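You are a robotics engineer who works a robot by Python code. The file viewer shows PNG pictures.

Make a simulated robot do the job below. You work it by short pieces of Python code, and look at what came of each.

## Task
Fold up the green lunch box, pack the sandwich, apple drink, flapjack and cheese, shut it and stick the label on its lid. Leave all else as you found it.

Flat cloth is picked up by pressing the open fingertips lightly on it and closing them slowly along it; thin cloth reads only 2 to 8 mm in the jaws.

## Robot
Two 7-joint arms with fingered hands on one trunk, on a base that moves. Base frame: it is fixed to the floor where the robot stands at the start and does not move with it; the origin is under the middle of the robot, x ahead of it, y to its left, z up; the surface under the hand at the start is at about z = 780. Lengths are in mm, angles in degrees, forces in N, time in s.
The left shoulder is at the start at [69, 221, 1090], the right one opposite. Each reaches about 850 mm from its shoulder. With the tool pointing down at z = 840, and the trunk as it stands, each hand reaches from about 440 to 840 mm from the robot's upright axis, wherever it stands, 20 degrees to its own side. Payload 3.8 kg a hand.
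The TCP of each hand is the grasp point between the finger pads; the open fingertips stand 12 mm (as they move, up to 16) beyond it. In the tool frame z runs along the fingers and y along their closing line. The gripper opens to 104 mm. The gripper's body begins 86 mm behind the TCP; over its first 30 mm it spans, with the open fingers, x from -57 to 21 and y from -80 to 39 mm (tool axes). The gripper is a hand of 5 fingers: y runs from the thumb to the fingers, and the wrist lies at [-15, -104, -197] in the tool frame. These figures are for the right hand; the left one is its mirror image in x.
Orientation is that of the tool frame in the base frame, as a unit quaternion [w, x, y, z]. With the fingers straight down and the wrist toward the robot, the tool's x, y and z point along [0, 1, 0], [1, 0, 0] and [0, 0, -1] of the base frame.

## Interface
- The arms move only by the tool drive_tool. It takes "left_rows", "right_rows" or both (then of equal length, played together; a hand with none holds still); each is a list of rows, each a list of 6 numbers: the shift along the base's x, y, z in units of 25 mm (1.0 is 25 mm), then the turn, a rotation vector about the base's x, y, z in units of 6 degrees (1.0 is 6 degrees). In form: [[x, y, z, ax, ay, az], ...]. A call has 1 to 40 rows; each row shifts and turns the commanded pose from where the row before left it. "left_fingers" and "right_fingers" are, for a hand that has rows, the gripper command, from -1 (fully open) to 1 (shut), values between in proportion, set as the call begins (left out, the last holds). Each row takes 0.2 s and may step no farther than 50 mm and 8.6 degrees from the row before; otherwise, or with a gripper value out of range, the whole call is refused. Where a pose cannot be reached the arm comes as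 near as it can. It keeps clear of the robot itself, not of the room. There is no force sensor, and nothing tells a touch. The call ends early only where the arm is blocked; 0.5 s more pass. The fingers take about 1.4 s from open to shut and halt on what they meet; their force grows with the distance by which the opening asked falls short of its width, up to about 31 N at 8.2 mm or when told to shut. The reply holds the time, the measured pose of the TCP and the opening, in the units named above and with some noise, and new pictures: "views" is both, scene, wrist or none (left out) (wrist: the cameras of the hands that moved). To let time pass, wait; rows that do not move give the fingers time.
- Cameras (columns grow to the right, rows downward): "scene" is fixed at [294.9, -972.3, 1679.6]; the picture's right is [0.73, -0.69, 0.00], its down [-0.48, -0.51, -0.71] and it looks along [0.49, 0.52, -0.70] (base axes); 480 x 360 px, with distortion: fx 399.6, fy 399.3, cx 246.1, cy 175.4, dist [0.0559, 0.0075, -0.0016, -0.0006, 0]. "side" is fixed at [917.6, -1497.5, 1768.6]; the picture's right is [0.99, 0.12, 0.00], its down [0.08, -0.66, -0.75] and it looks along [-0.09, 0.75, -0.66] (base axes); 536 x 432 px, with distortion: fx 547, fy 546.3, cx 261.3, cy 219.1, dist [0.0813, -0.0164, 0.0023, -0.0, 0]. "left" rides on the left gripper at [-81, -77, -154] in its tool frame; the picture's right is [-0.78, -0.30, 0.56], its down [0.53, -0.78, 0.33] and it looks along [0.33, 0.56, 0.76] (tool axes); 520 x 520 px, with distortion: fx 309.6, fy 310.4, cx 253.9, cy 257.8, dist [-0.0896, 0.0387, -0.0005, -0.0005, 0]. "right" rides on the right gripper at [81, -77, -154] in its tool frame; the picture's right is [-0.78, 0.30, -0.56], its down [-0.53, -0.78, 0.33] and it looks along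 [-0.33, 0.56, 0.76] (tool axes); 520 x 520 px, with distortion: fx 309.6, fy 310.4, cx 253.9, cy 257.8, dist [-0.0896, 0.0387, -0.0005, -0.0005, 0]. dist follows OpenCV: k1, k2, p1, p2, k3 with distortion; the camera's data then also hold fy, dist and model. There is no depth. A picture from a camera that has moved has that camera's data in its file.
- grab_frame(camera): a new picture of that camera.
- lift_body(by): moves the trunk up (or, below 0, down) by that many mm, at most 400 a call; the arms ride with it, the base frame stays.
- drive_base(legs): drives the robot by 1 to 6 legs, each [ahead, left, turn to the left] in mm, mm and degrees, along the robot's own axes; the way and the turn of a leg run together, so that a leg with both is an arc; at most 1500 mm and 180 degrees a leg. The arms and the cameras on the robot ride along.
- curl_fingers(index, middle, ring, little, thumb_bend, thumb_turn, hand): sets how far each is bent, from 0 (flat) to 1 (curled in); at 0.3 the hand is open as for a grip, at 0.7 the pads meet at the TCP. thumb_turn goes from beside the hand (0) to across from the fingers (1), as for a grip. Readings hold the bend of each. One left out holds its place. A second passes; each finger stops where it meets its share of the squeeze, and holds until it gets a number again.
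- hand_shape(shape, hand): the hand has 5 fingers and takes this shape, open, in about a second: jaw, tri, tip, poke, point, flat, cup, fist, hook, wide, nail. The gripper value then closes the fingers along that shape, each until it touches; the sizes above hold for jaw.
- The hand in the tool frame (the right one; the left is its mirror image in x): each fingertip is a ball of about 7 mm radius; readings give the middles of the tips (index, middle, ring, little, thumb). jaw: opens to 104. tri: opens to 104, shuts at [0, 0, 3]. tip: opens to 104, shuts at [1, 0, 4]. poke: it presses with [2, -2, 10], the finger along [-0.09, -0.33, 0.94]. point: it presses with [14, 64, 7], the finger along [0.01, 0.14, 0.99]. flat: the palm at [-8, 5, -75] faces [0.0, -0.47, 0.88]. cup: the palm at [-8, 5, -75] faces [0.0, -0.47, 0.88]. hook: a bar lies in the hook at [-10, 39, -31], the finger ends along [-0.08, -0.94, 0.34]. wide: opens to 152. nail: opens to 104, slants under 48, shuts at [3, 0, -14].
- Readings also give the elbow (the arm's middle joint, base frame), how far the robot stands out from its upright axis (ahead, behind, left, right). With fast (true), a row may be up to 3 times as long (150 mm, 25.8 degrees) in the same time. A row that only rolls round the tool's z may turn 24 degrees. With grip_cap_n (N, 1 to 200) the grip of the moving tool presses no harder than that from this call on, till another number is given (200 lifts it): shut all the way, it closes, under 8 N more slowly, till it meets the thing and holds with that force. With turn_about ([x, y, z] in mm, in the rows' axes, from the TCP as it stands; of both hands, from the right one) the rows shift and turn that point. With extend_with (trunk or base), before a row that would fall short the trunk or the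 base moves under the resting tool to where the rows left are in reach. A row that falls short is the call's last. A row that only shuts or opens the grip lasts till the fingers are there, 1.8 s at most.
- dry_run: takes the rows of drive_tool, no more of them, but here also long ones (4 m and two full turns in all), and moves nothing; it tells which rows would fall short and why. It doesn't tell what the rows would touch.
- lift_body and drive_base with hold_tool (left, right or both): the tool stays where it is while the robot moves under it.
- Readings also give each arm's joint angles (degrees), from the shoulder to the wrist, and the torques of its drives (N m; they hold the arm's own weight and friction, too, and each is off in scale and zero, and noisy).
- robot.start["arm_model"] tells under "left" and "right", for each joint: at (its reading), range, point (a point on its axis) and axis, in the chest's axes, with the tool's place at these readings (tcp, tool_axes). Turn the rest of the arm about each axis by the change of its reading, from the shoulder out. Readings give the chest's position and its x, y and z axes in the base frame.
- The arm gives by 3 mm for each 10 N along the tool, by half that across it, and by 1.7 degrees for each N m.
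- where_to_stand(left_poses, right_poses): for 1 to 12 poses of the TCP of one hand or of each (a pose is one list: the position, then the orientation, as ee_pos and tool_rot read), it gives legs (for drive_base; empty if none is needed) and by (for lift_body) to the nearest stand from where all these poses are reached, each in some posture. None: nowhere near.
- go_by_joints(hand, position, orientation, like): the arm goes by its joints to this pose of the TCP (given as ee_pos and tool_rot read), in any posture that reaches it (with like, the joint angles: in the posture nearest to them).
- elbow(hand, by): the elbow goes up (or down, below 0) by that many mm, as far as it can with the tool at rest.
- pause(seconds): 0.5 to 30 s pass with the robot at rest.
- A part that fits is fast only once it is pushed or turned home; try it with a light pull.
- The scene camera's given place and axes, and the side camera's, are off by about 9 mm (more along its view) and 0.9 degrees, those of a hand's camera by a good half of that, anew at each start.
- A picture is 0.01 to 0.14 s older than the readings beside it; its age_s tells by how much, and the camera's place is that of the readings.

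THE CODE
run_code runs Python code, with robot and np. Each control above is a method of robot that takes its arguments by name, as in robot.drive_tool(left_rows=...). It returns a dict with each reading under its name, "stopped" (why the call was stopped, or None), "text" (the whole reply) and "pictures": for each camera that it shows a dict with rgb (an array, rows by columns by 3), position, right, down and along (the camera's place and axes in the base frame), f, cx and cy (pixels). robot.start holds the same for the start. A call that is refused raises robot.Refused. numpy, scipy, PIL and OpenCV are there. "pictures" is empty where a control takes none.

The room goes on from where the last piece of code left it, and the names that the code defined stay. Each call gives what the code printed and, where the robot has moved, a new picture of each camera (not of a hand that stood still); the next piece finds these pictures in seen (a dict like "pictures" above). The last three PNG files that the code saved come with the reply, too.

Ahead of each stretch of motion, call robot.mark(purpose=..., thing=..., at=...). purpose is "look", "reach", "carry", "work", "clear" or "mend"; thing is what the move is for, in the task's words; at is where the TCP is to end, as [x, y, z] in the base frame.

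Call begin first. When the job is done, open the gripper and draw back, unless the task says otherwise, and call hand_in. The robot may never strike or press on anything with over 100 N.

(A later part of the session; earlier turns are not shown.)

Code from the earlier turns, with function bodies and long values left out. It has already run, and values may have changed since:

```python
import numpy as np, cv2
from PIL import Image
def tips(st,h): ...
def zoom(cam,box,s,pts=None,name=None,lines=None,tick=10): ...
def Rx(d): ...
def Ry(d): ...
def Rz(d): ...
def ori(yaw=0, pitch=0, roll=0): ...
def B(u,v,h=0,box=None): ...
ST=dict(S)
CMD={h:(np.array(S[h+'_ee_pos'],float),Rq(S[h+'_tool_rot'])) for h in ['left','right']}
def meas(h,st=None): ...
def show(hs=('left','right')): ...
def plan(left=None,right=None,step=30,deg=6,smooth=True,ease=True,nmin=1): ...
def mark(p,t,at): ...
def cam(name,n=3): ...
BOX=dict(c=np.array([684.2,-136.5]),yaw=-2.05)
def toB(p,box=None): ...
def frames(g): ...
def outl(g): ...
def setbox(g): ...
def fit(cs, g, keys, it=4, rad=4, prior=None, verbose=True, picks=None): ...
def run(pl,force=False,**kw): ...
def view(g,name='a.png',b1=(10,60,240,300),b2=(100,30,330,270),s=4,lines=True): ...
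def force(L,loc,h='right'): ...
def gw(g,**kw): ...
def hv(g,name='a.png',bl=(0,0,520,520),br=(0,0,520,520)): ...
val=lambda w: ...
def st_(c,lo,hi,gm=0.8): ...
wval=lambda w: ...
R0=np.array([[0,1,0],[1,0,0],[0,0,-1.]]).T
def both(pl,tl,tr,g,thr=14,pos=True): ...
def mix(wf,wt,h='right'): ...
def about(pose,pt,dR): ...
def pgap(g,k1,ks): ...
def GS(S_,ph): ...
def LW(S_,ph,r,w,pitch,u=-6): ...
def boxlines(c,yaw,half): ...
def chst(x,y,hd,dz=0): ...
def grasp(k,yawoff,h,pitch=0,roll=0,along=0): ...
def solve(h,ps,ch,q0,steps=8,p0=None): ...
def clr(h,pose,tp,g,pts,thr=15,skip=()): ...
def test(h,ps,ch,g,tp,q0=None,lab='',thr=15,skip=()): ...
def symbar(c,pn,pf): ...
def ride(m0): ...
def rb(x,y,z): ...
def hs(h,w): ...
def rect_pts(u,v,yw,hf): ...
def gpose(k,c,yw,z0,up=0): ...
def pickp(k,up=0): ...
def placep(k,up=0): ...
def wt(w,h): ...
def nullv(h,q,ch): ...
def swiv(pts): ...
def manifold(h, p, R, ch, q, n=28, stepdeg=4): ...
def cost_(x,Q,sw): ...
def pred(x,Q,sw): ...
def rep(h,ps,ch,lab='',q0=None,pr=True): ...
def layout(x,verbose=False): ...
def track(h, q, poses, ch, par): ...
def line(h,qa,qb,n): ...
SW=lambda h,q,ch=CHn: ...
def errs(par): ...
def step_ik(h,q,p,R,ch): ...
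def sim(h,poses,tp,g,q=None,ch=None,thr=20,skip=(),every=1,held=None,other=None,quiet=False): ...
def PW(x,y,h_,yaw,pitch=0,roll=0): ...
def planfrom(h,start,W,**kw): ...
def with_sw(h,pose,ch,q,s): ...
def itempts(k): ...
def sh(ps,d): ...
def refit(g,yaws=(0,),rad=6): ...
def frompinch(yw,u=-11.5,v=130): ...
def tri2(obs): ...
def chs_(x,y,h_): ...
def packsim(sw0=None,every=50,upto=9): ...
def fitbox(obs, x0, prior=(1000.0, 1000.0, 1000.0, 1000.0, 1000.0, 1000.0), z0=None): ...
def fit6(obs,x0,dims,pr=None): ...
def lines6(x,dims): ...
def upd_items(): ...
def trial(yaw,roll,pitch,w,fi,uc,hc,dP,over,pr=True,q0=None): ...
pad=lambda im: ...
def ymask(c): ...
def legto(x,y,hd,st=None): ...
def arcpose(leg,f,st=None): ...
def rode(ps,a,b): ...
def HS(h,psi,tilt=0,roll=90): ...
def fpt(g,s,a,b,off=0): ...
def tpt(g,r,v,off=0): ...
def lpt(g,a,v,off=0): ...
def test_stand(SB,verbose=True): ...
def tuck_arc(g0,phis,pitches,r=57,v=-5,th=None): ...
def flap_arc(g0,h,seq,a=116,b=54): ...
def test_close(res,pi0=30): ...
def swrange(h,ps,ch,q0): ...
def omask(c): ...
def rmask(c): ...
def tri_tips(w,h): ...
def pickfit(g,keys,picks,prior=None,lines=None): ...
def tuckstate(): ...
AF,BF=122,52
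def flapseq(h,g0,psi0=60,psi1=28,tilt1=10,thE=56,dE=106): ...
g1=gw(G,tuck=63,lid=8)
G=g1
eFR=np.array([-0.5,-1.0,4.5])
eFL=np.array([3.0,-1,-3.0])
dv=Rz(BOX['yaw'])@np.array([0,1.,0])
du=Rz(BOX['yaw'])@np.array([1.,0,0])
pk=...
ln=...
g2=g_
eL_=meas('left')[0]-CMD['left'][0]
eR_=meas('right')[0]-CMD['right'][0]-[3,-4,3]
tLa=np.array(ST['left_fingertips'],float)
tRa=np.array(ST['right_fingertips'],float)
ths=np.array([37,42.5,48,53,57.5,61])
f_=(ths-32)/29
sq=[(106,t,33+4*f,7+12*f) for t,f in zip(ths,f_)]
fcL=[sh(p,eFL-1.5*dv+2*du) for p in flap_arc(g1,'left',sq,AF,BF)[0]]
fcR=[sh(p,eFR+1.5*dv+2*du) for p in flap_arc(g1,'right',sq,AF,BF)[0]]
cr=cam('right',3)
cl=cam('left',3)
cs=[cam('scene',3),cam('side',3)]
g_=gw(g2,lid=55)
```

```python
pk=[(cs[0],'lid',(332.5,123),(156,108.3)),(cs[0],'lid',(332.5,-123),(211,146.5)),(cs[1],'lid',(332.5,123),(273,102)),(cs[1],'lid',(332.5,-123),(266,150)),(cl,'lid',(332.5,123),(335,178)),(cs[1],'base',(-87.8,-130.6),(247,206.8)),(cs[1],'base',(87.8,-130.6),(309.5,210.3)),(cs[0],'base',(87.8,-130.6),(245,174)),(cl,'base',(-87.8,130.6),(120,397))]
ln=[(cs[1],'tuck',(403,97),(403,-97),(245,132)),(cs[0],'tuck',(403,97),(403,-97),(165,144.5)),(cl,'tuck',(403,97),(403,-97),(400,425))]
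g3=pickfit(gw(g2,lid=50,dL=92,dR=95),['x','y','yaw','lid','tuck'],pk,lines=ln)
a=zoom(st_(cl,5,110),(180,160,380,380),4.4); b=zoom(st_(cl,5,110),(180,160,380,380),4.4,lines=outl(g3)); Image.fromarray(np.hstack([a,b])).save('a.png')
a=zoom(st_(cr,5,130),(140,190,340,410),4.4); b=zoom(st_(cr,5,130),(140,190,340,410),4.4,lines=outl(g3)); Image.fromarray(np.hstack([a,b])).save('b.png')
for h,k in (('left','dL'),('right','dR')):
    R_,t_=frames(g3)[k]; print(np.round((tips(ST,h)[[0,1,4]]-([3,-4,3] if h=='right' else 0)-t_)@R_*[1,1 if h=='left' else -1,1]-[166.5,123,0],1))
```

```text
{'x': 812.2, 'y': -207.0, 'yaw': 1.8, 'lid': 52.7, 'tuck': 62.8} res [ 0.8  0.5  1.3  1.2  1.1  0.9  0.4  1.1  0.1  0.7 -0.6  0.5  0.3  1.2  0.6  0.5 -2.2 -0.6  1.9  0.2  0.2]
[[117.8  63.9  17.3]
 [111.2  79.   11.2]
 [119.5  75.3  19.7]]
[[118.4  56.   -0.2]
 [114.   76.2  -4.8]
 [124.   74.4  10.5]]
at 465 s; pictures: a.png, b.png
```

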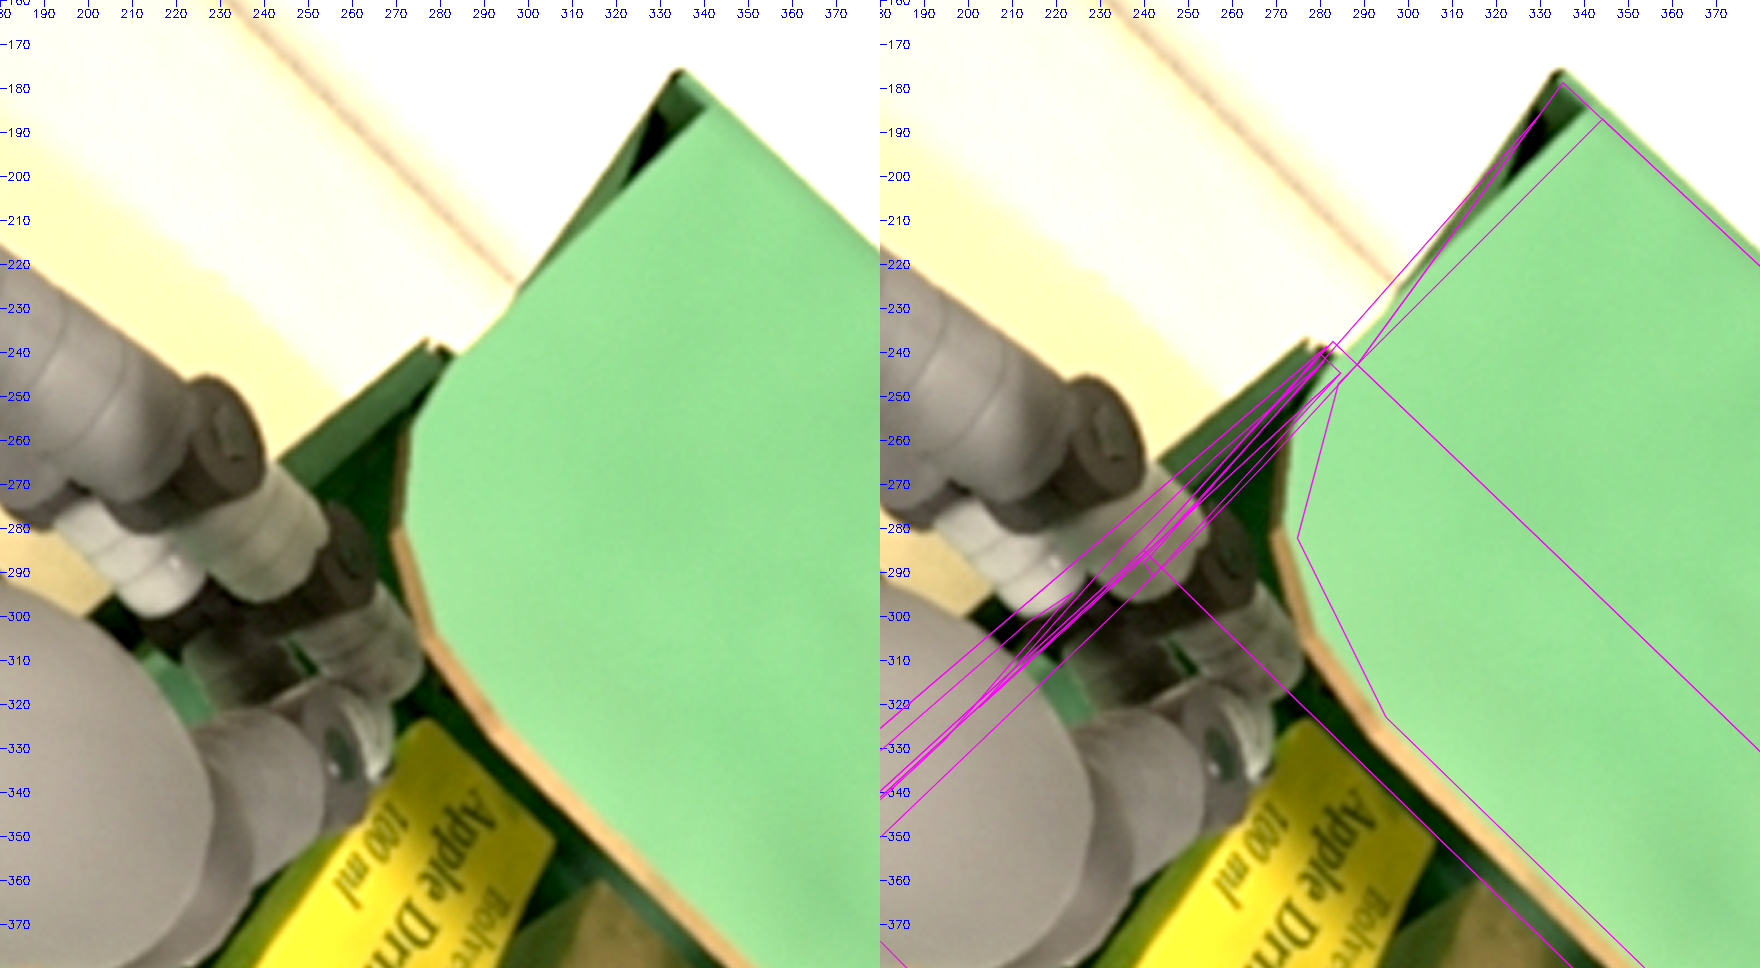

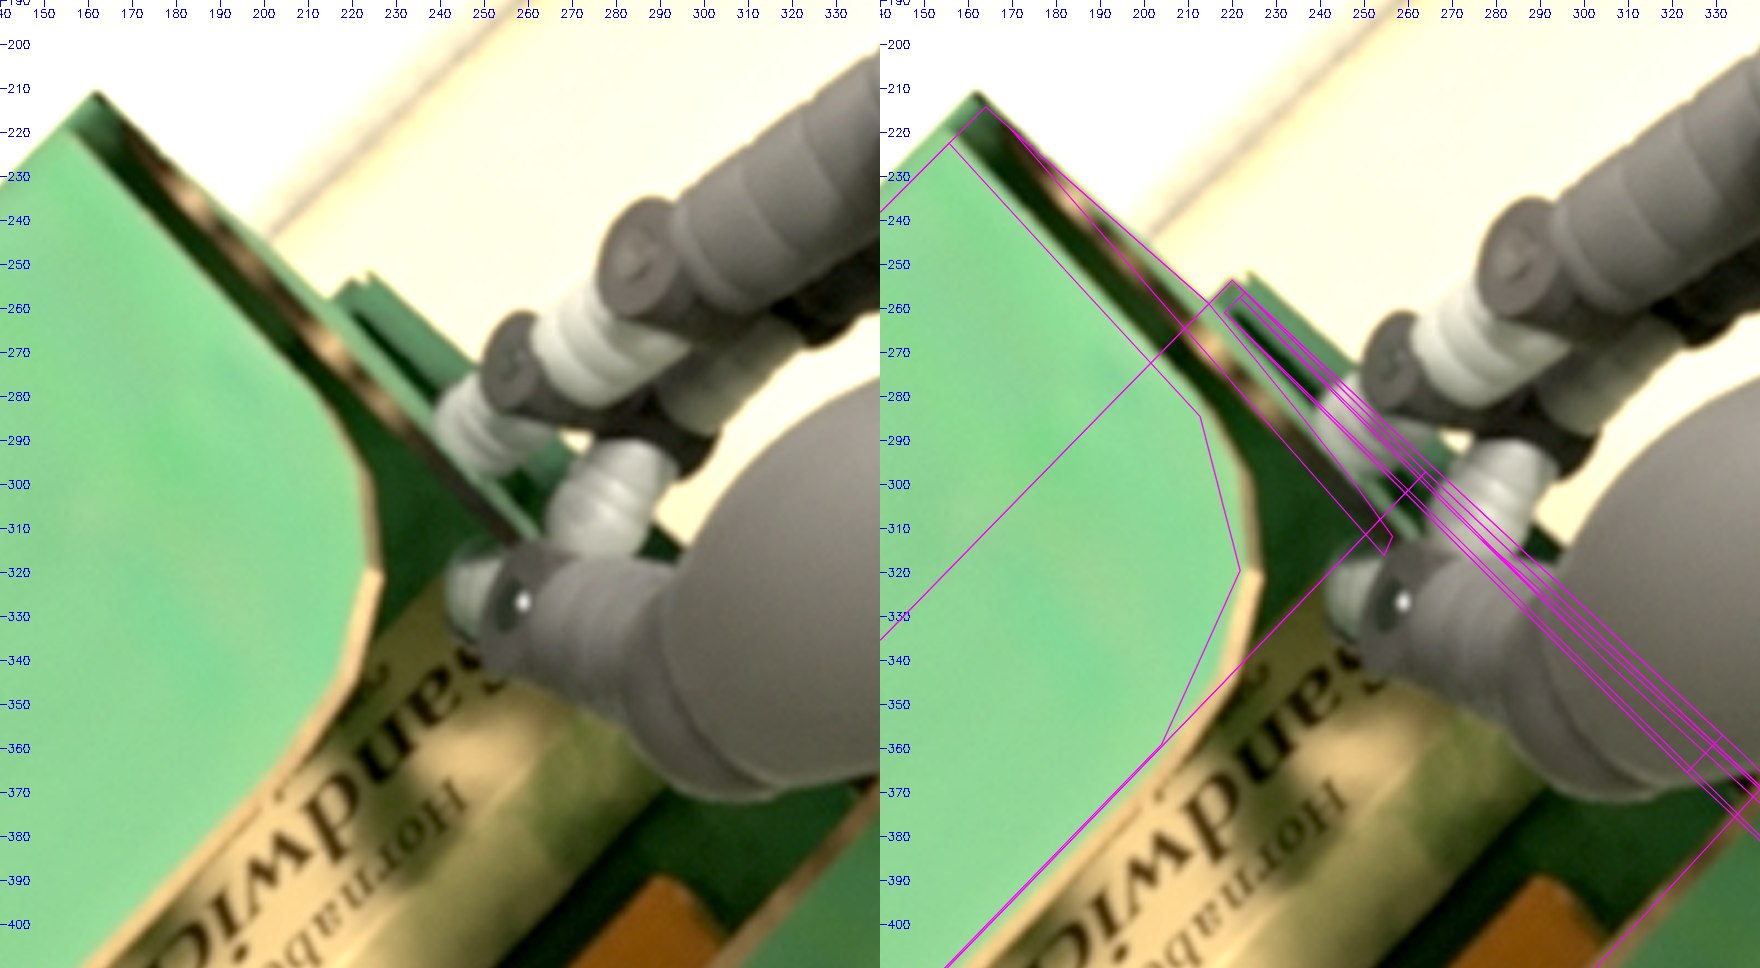

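```python
G=gw(g3,dL=92,dR=92); setbox(G); upd_items()
du=Rz(BOX['yaw'])@np.array([1.,0,0]); dv=Rz(BOX['yaw'])@np.array([0,1.,0]); dz=np.array([0,0,1.])
tLa=np.array(ST['left_fingertips'],float); print(tLa,np.round(toB(tips(ST,'left')),1))
AL,VL=36,8
def Lpress(g,pen,yaw=-78,pitch=10,a=AL,v=VL):
    R_=ori(BOX['yaw']+yaw,pitch,0); return (lpt(g,a,v,-(8.3-pen))-R_@tLa[0],R_)
e0=CMD['left']; pP=Lpress(G,0)
WA=[sh(e0,-13*du+14*dv+3*dz),sh(e0,-24*du+48*dv+10*dz),(B(-45,205,150),HS('left',52,36,90)),(B(15,160,182),Rz(BOX['yaw']-72)@Rx(-14)@Ry(-24)@R0),sh(pP,4*du+45*dv+42*dz),sh(pP,3*du+2*dv+13*dz)]
pA=plan(left=WA,step=30,deg=7.5)['left']; print(len(pA))
q=sim('left',pA,tLa,G,thr=14,every=3,other=('right',meas('right'),np.array(ST['right_fingertips'])),skip=('table',))
for th in (52.7,65,76):
    g=gw(G,lid=th); p=Lpress(g,0); print(th,np.round(toB(p[0])),clr('left',p,tLa,g,np.zeros((7,3)),20),np.round(((p[0]+tLa@p[1].T-frames(g)['lid'][1])@frames(g)['lid'][0])[:,2],1))
```

```text
[[ -8.6   3.6   4.6]
 [  8.8   4.9   3.1]
 [ 25.3  -6.1 -62.1]
 [ 36.4  -6.9 -68.3]
 [  0.2  -3.9   2.2]] [[ -38.8  103.5  108.1]
 [ -43.7  109.    92.2]
 [-103.8  140.6   98.4]
 [-111.8  145.8   90. ]
 [ -47.4  100.7  100.5]]
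26
0 [756, -96, 882] m19(j4) d342 sw17 elb [278, 121, 875] F/lit5:7 dL/idx7:-8 SL/ring5:4 IL/mid7:5
1 [743, -70, 887] m15(j4) d323 sw21 elb [262, 145, 886] dL/idx8:9 SL/mid8:13
3 [749, -21, 912] m9(j4) d296 sw46 elb [291, 227, 936] 
6 [768, -4, 936] m13(j4) d316 sw69 elb [330, 289, 1019] 
9 [779, -8, 947] m22(j4) d356 sw84 elb [355, 310, 1082] 
12 [789, -16, 954] m33(j4) d405 sw85 elb [383, 304, 1089] 
15 [801, -27, 959] m44(j5) d458 sw73 elb [424, 276, 1053] 
18 [818, -43, 961] m46(j5) d513 sw63 elb [482, 232, 1045] 
21 [869, -97, 950] m45(j6) d557 sw60 elb [545, 163, 1064] 
24 [892, -176, 916] m43(j2) d582 sw61 elb [573, 94, 1071] 
25 [892, -188, 906] m41(j2) d585 sw60 elb [574, 85, 1068] lid/idx8:12
52.7 [ 77.  14. 114.] lid/idx8:-0 [ -8.3 -20.7 -75.7 -87.  -13.6]
65 [ 72.  14. 108.] K/mid8:19 lid/idx8:-0 [ -8.3 -17.9 -78.3 -88.5 -12.5]
76 [ 67.  14. 102.] K/mid8:16 lid/idx8:-0 [ -8.3 -15.  -77.9 -86.7 -11.4]
at 465 s; pictures: none, as the robot has not moved
```

```python
mark('reach','green lunch box',pP[0])
r=run({'left':pA}); show(); print(force(ST,[0,0,0],'right')[0])
cr=cam('right',1); cr=cam('right',3); cl=cam('left',3); cs=[cam('scene',3),cam('side',3)]
hv(G,'a.png'); view(G,'b.png',b1=(130,80,280,230),b2=(220,80,370,230),s=6,lines=True)
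```

```text
left tcp [ 890.6 -189.6  904. ] err [-1.4 -1.2 -1.9] rot err [-0.1  0.  -0.5] w 0.0 tri bend [0.71, 0.71, 1.0, 1.0, 0.72, 1.0] 
   q [76.2, 18.1, -57.7, 52.0, 95.0, -64.9, -54.0] tq [20.22, -0.95, 5.63, 3.59, 0.8, 0.57, -0.02] elb [572.2, 83.2, 1063.8]
right tcp [ 772.6 -326.2  884.1] err [ 2.7 -2.1 -3. ] rot err [ 0.   0.1 -0.7] w 0.2 tri bend [0.71, 0.71, 1.0, 1.0, 0.69, 1.0] 
   q [12.3, 38.8, -37.4, 121.5, -29.5, -50.4, 144.2] tq [8.04, 2.37, 5.23, 5.81, -0.93, 0.44, -0.02] elb [311.7, -581.7, 916.3]
[-0.3 -0.2  0.2]
at 471 s; pictures: scene, right, left, side, a.png, b.png
```

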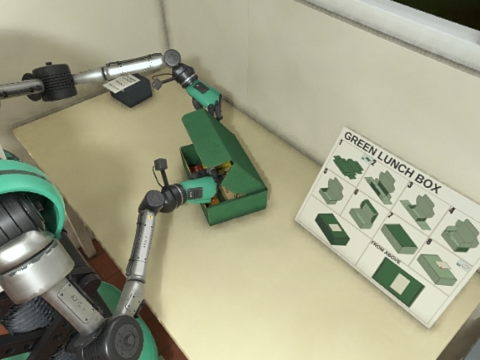

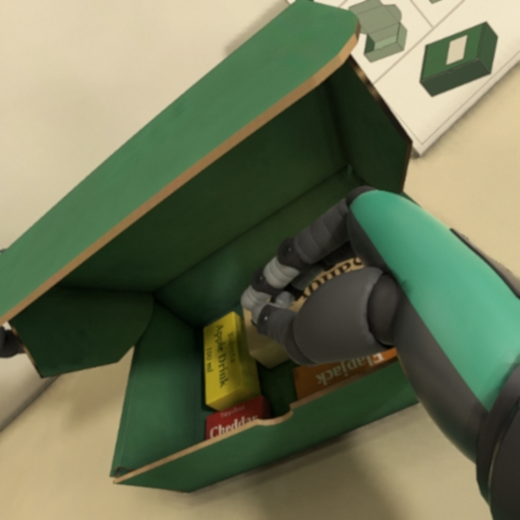

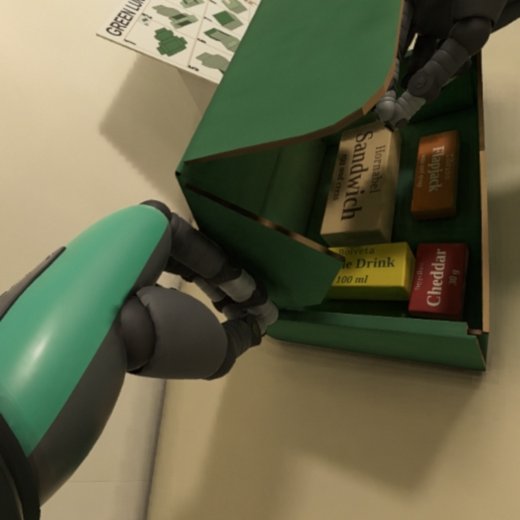

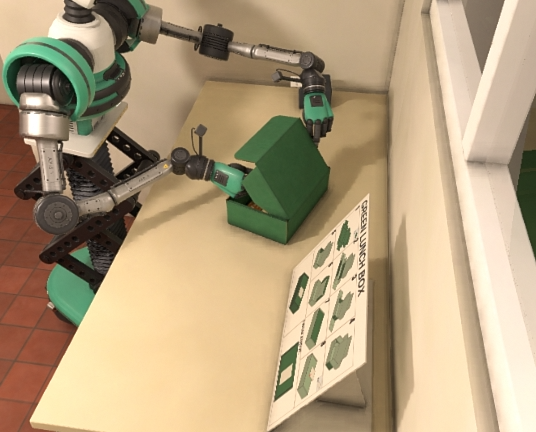

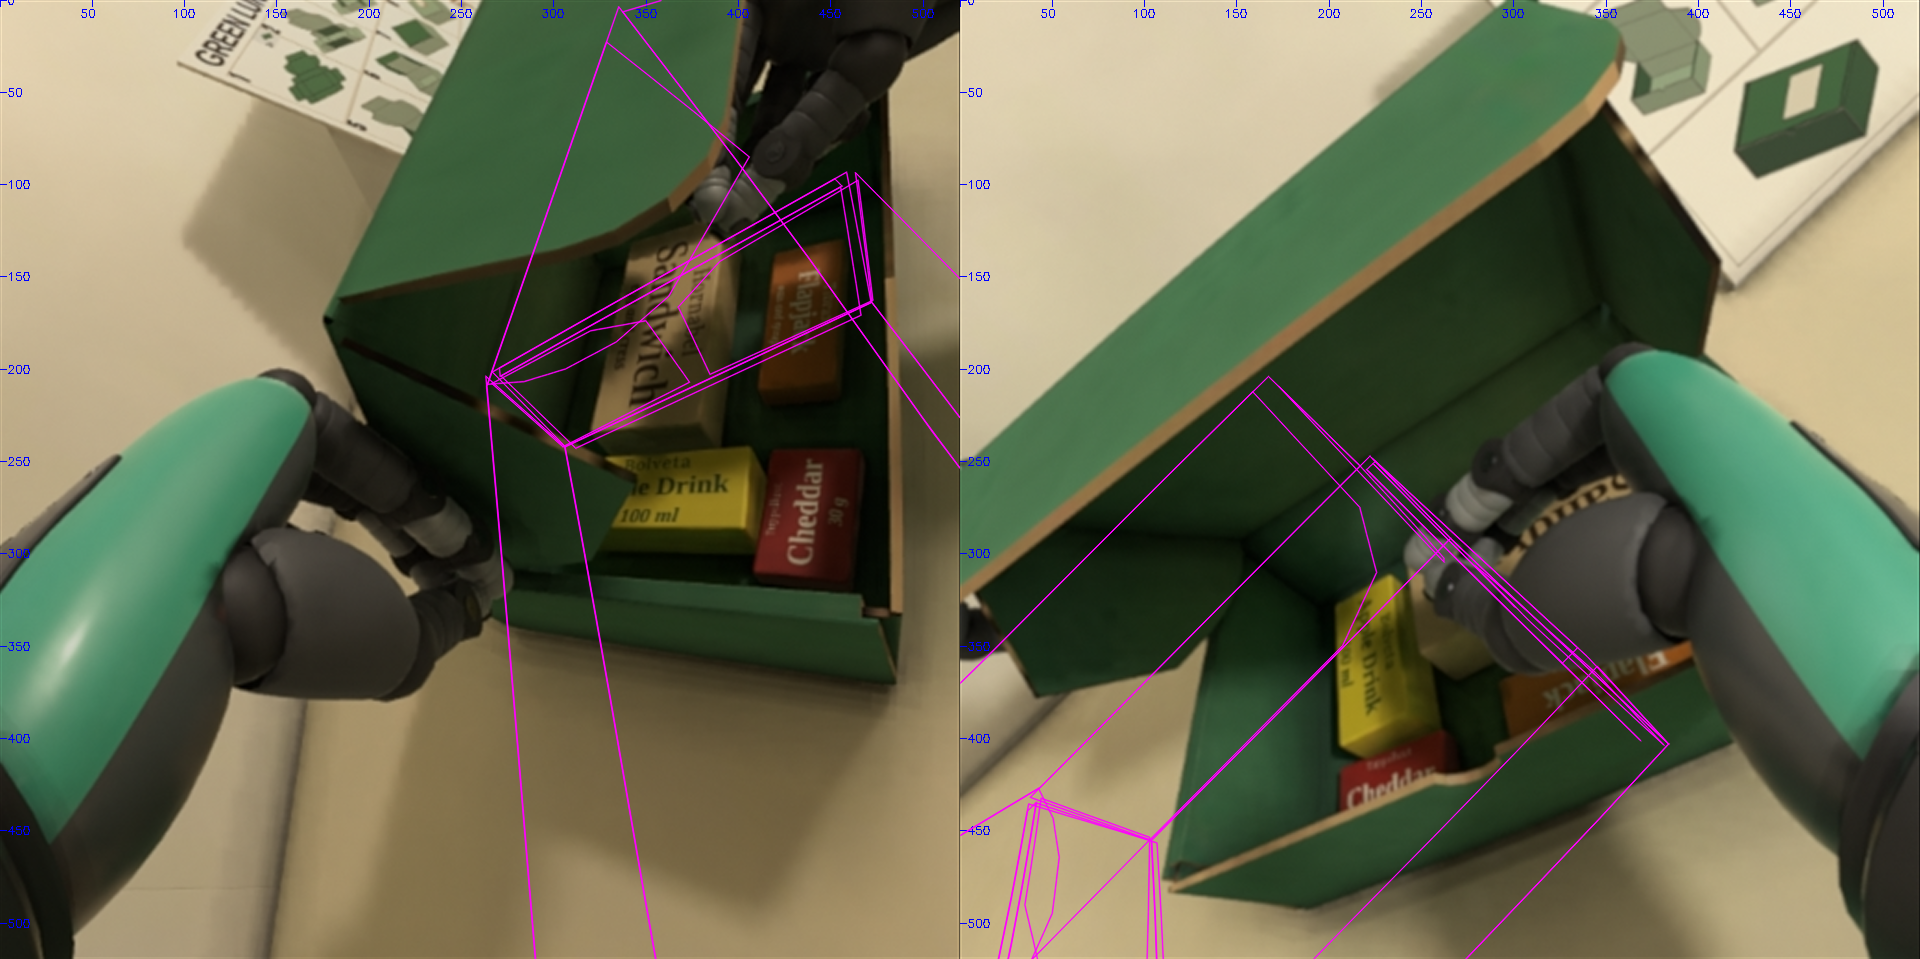

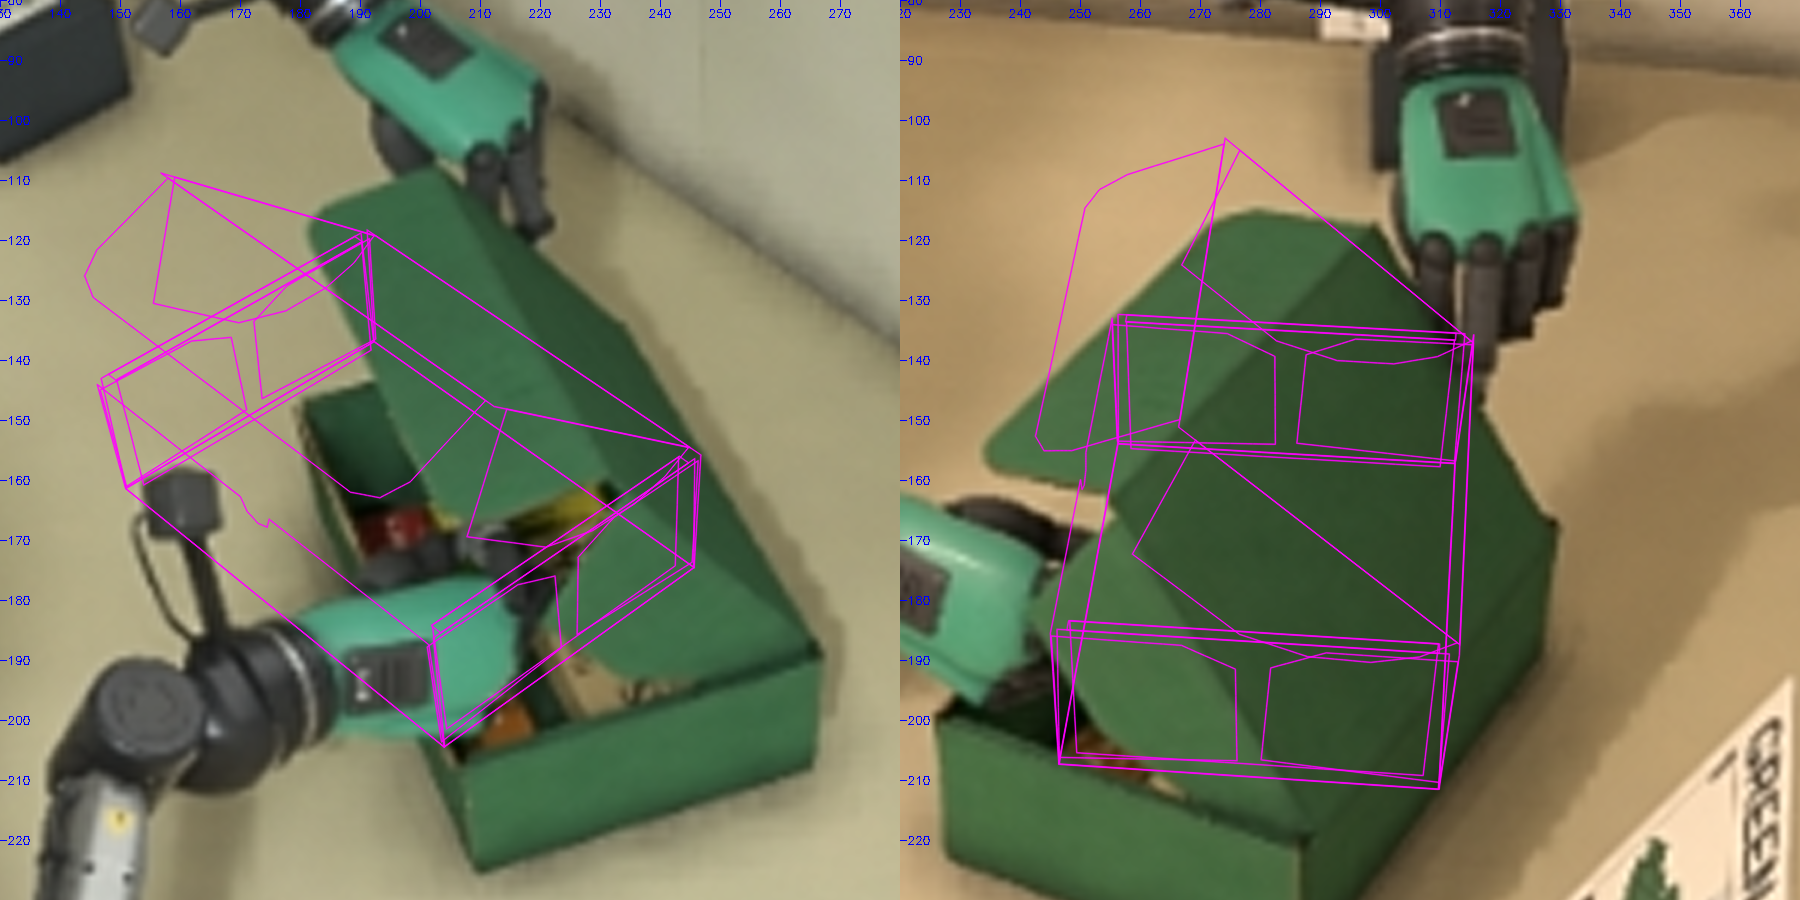

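```python
pk=[(cs[0],'lid',(332.5,123),(202.5,108)),(cs[0],'lid',(332.5,-123),(232,161)),(cs[1],'lid',(332.5,123),(299.5,117.5)),(cs[1],'lid',(332.5,-123),(255,163.5)),(cl,'lid',(332.5,123),(176,173)),
    (cs[1],'base',(-87.8,-130.6),(227.7,223)),(cs[0],'base',(87.8,-130.6),(265.5,208)),(cs[0],'base',(-87.8,-130.6),(209.7,225.7)),(cl,'base',(-87.8,130.6),(486,370)),(cs[1],'base',(87.8,130.6),(327,186.5)),
    (cl,'dL',(302.3,189.5),(346,257)),(cs[1],'dR',(302.3,-189.5),(241.5,180.5)),(cs[0],'dR',(302.3,-189.5),(219.5,185.5))]
ln=[(cs[1],'tuck',(403,97),(403,-97),(254,136)),(cs[0],'tuck',(403,97),(403,-97),(192,141)),(cl,'tuck',(403,97),(403,-97),(399,50))]
g4=pickfit(gw(G,x=810,y=-320,yaw=-27,lid=35,dL=90,dR=90),['x','y','yaw','lid','tuck','dL','dR'],pk,lines=ln)
hv(g4,'a.png'); view(g4,'b.png',b1=(160,90,310,240),b2=(210,100,360,250),s=6,lines=True)
for h in('left','right'): print(h,clr(h,meas(h),np.array(ST[h+'_fingertips']),g4,np.zeros((7,3)),30))
```

```text
{'x': 815.0, 'y': -322.2, 'yaw': -22.4, 'lid': 39.0, 'tuck': 65.8, 'dL': 89.6, 'dR': 90.3} res [ 1.1 -0.   0.7  2.   0.5  1.1 -1.6  1.9  3.9  4.8 -1.6 -0.7 -0.8  1.2 -2.4  0.7  5.8 -2.2 -0.5  3.9 -5.4 -1.2 -0.3  1.3  0.4 -1.5  1.8 -0.2  0.8]
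left lid/idx3:-7 tuck/palm:18 dL/idx3:-8
right F/palm:-1 dR/palm:19 SR/palm:10 IR/palm:4
at 471 s; pictures: a.png, b.png
```

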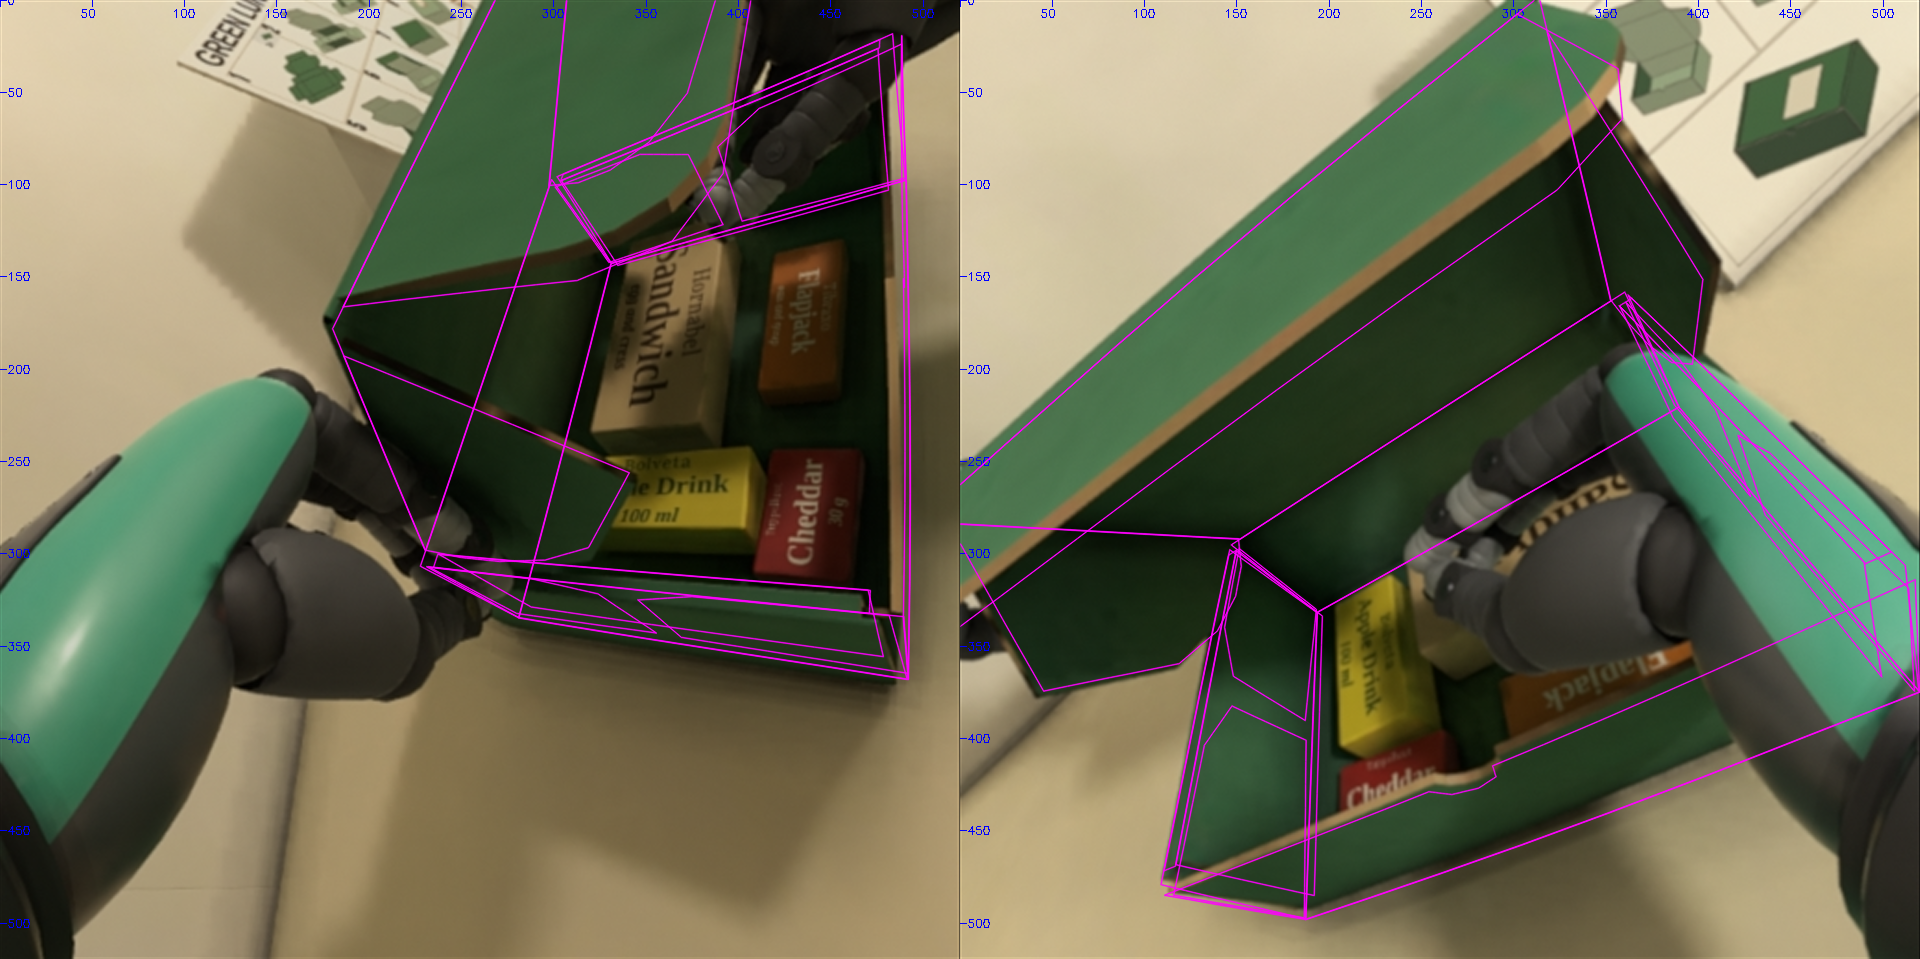

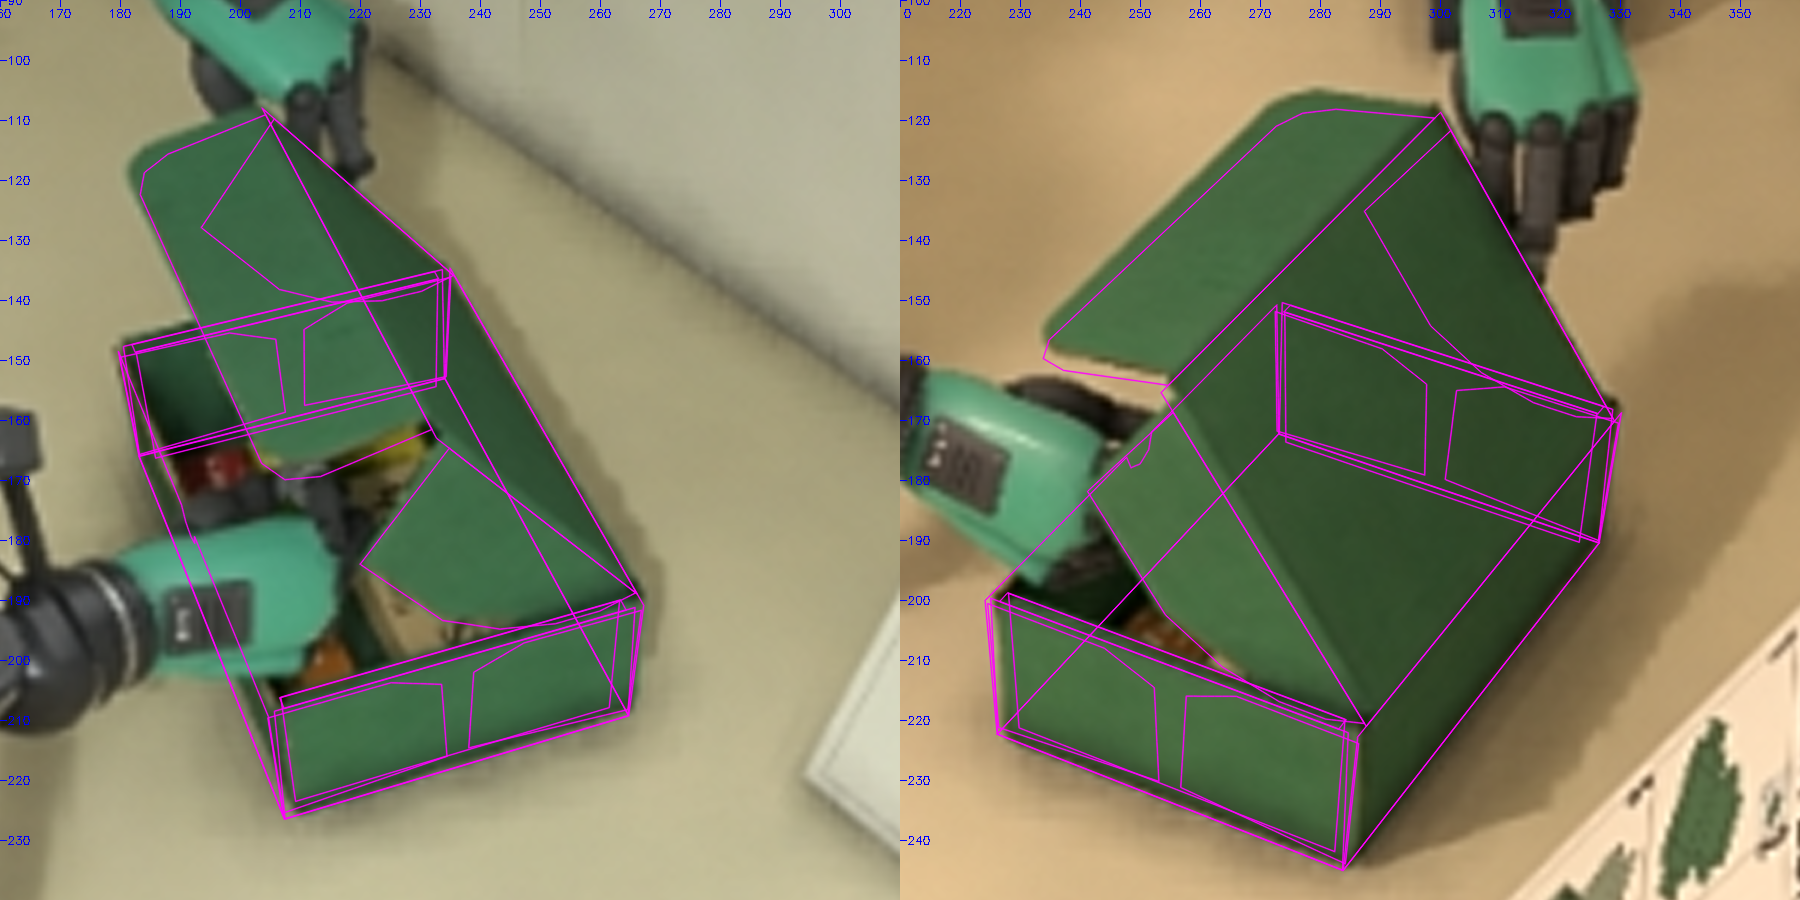

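```python
import inspect
G=g4; setbox(G); upd_items()
print(G)
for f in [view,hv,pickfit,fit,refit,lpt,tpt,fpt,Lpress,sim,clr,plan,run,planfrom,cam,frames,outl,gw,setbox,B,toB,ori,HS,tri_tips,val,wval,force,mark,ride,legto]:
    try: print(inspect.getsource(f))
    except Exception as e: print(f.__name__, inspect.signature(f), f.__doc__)
```

```text
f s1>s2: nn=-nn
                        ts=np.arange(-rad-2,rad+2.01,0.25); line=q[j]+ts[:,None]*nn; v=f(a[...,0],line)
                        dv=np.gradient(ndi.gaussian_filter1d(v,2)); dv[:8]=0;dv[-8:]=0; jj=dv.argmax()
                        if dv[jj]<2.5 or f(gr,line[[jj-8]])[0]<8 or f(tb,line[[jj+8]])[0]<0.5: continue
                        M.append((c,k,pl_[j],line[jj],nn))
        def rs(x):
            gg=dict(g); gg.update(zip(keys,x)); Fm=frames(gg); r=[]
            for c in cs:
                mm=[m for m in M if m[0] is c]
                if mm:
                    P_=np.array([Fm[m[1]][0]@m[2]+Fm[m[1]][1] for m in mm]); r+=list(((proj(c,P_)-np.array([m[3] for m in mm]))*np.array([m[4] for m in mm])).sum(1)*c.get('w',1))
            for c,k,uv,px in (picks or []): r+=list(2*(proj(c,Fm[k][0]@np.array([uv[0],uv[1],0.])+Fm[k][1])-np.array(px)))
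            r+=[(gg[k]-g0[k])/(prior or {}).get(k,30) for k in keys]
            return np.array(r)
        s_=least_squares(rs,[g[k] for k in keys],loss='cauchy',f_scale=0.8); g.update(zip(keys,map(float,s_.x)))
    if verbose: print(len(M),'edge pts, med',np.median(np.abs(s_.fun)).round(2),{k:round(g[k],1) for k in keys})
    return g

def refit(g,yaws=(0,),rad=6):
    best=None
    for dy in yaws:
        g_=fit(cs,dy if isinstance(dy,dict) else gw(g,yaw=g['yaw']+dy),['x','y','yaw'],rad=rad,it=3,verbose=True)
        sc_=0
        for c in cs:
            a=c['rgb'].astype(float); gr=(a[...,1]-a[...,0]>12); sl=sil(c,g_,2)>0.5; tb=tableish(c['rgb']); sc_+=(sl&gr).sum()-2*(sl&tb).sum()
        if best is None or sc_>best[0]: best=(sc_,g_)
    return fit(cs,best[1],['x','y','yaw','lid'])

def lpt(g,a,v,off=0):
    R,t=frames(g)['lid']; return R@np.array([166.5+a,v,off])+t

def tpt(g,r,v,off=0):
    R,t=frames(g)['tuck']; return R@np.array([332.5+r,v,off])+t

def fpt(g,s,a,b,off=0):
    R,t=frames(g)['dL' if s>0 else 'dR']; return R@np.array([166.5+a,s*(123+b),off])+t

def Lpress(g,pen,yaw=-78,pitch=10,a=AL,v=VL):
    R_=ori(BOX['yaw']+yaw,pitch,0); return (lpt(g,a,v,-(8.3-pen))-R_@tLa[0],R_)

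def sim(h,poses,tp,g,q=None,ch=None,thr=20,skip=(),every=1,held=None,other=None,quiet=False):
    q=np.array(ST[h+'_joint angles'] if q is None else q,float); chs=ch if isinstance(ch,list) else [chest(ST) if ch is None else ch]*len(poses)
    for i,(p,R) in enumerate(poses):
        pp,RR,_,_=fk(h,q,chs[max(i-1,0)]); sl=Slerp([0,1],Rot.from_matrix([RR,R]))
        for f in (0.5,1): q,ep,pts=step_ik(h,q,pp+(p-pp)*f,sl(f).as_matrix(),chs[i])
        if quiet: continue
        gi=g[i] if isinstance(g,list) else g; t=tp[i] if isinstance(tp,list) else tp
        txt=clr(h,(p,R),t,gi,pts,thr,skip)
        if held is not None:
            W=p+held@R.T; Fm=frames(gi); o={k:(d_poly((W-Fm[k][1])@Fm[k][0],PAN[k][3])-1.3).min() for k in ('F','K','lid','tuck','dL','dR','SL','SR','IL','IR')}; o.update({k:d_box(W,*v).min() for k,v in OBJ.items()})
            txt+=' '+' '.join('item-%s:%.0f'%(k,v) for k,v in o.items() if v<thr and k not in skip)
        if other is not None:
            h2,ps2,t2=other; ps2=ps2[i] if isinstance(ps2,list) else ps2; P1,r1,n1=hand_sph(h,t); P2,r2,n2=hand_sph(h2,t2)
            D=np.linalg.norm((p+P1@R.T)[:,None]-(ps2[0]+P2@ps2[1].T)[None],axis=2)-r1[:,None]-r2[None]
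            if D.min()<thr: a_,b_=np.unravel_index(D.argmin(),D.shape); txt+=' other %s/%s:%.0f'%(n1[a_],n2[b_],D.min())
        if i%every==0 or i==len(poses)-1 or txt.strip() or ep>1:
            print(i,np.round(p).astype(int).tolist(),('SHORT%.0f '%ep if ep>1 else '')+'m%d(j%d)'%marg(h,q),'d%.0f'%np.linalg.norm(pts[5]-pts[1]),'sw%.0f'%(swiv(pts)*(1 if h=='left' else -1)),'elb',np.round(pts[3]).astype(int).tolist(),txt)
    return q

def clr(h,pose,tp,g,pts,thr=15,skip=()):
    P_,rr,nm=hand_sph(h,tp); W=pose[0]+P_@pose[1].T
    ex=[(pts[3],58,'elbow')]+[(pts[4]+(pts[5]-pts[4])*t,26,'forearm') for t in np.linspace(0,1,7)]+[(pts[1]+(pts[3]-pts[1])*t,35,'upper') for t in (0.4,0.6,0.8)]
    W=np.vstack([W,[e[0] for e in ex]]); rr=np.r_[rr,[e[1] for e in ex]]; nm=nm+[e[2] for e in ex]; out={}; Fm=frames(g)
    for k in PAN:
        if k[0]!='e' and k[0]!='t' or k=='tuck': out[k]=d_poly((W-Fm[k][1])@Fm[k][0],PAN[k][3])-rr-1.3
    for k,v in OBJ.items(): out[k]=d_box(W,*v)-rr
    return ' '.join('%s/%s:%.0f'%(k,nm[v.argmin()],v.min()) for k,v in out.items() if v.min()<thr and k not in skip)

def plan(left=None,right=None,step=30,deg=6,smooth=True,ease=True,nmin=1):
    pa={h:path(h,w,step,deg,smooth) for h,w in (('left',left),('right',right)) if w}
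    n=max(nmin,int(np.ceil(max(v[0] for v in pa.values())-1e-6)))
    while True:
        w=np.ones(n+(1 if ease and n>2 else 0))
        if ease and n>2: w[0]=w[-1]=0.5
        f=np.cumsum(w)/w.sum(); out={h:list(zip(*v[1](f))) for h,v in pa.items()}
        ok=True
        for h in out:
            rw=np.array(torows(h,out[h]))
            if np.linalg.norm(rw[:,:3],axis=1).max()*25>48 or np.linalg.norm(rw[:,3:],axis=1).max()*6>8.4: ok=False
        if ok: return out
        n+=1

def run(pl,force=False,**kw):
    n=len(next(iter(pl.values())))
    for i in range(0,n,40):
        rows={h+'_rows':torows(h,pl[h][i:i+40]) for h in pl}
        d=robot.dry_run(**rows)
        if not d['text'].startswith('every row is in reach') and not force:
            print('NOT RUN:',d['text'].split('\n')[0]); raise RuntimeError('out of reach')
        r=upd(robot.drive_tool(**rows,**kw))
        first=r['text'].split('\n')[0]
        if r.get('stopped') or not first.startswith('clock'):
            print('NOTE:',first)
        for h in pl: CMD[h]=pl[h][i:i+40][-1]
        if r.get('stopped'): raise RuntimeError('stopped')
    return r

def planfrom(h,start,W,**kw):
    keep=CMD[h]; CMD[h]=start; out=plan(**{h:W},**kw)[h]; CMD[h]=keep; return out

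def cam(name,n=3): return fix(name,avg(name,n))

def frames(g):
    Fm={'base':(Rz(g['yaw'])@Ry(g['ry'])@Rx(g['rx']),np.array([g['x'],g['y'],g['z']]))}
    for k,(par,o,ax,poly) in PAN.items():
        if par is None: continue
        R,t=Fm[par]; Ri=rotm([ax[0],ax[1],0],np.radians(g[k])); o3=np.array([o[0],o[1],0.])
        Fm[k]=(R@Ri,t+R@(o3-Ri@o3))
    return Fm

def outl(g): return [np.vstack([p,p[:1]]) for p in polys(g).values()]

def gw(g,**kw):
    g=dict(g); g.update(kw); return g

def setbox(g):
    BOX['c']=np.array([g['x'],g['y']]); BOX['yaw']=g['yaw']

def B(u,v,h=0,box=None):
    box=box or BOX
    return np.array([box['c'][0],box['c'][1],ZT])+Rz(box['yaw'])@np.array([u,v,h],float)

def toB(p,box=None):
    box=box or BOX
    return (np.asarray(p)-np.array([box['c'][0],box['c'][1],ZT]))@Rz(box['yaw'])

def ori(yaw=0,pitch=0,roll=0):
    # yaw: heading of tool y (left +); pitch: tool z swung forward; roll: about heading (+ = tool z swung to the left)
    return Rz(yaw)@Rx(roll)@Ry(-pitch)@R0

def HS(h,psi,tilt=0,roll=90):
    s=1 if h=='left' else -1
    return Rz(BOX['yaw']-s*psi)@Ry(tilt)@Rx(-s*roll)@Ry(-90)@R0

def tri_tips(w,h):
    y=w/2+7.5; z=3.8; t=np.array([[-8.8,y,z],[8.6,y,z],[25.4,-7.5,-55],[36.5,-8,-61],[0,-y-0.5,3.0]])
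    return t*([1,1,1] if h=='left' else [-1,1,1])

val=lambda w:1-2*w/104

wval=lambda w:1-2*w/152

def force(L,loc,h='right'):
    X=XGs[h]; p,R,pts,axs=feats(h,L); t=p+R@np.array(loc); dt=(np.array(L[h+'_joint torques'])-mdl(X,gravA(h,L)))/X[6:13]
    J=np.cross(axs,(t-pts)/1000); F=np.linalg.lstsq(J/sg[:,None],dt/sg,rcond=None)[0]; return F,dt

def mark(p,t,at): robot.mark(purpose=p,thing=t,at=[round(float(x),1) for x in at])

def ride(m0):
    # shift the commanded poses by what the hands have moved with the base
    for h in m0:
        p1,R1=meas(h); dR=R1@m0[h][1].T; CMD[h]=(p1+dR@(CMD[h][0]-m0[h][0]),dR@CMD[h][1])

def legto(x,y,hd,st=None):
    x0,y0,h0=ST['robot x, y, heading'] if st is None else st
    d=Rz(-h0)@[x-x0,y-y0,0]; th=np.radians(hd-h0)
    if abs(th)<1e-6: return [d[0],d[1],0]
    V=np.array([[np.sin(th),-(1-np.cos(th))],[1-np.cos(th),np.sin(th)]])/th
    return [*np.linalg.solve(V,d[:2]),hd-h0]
at 471 s; pictures: none, as the robot has not moved
```

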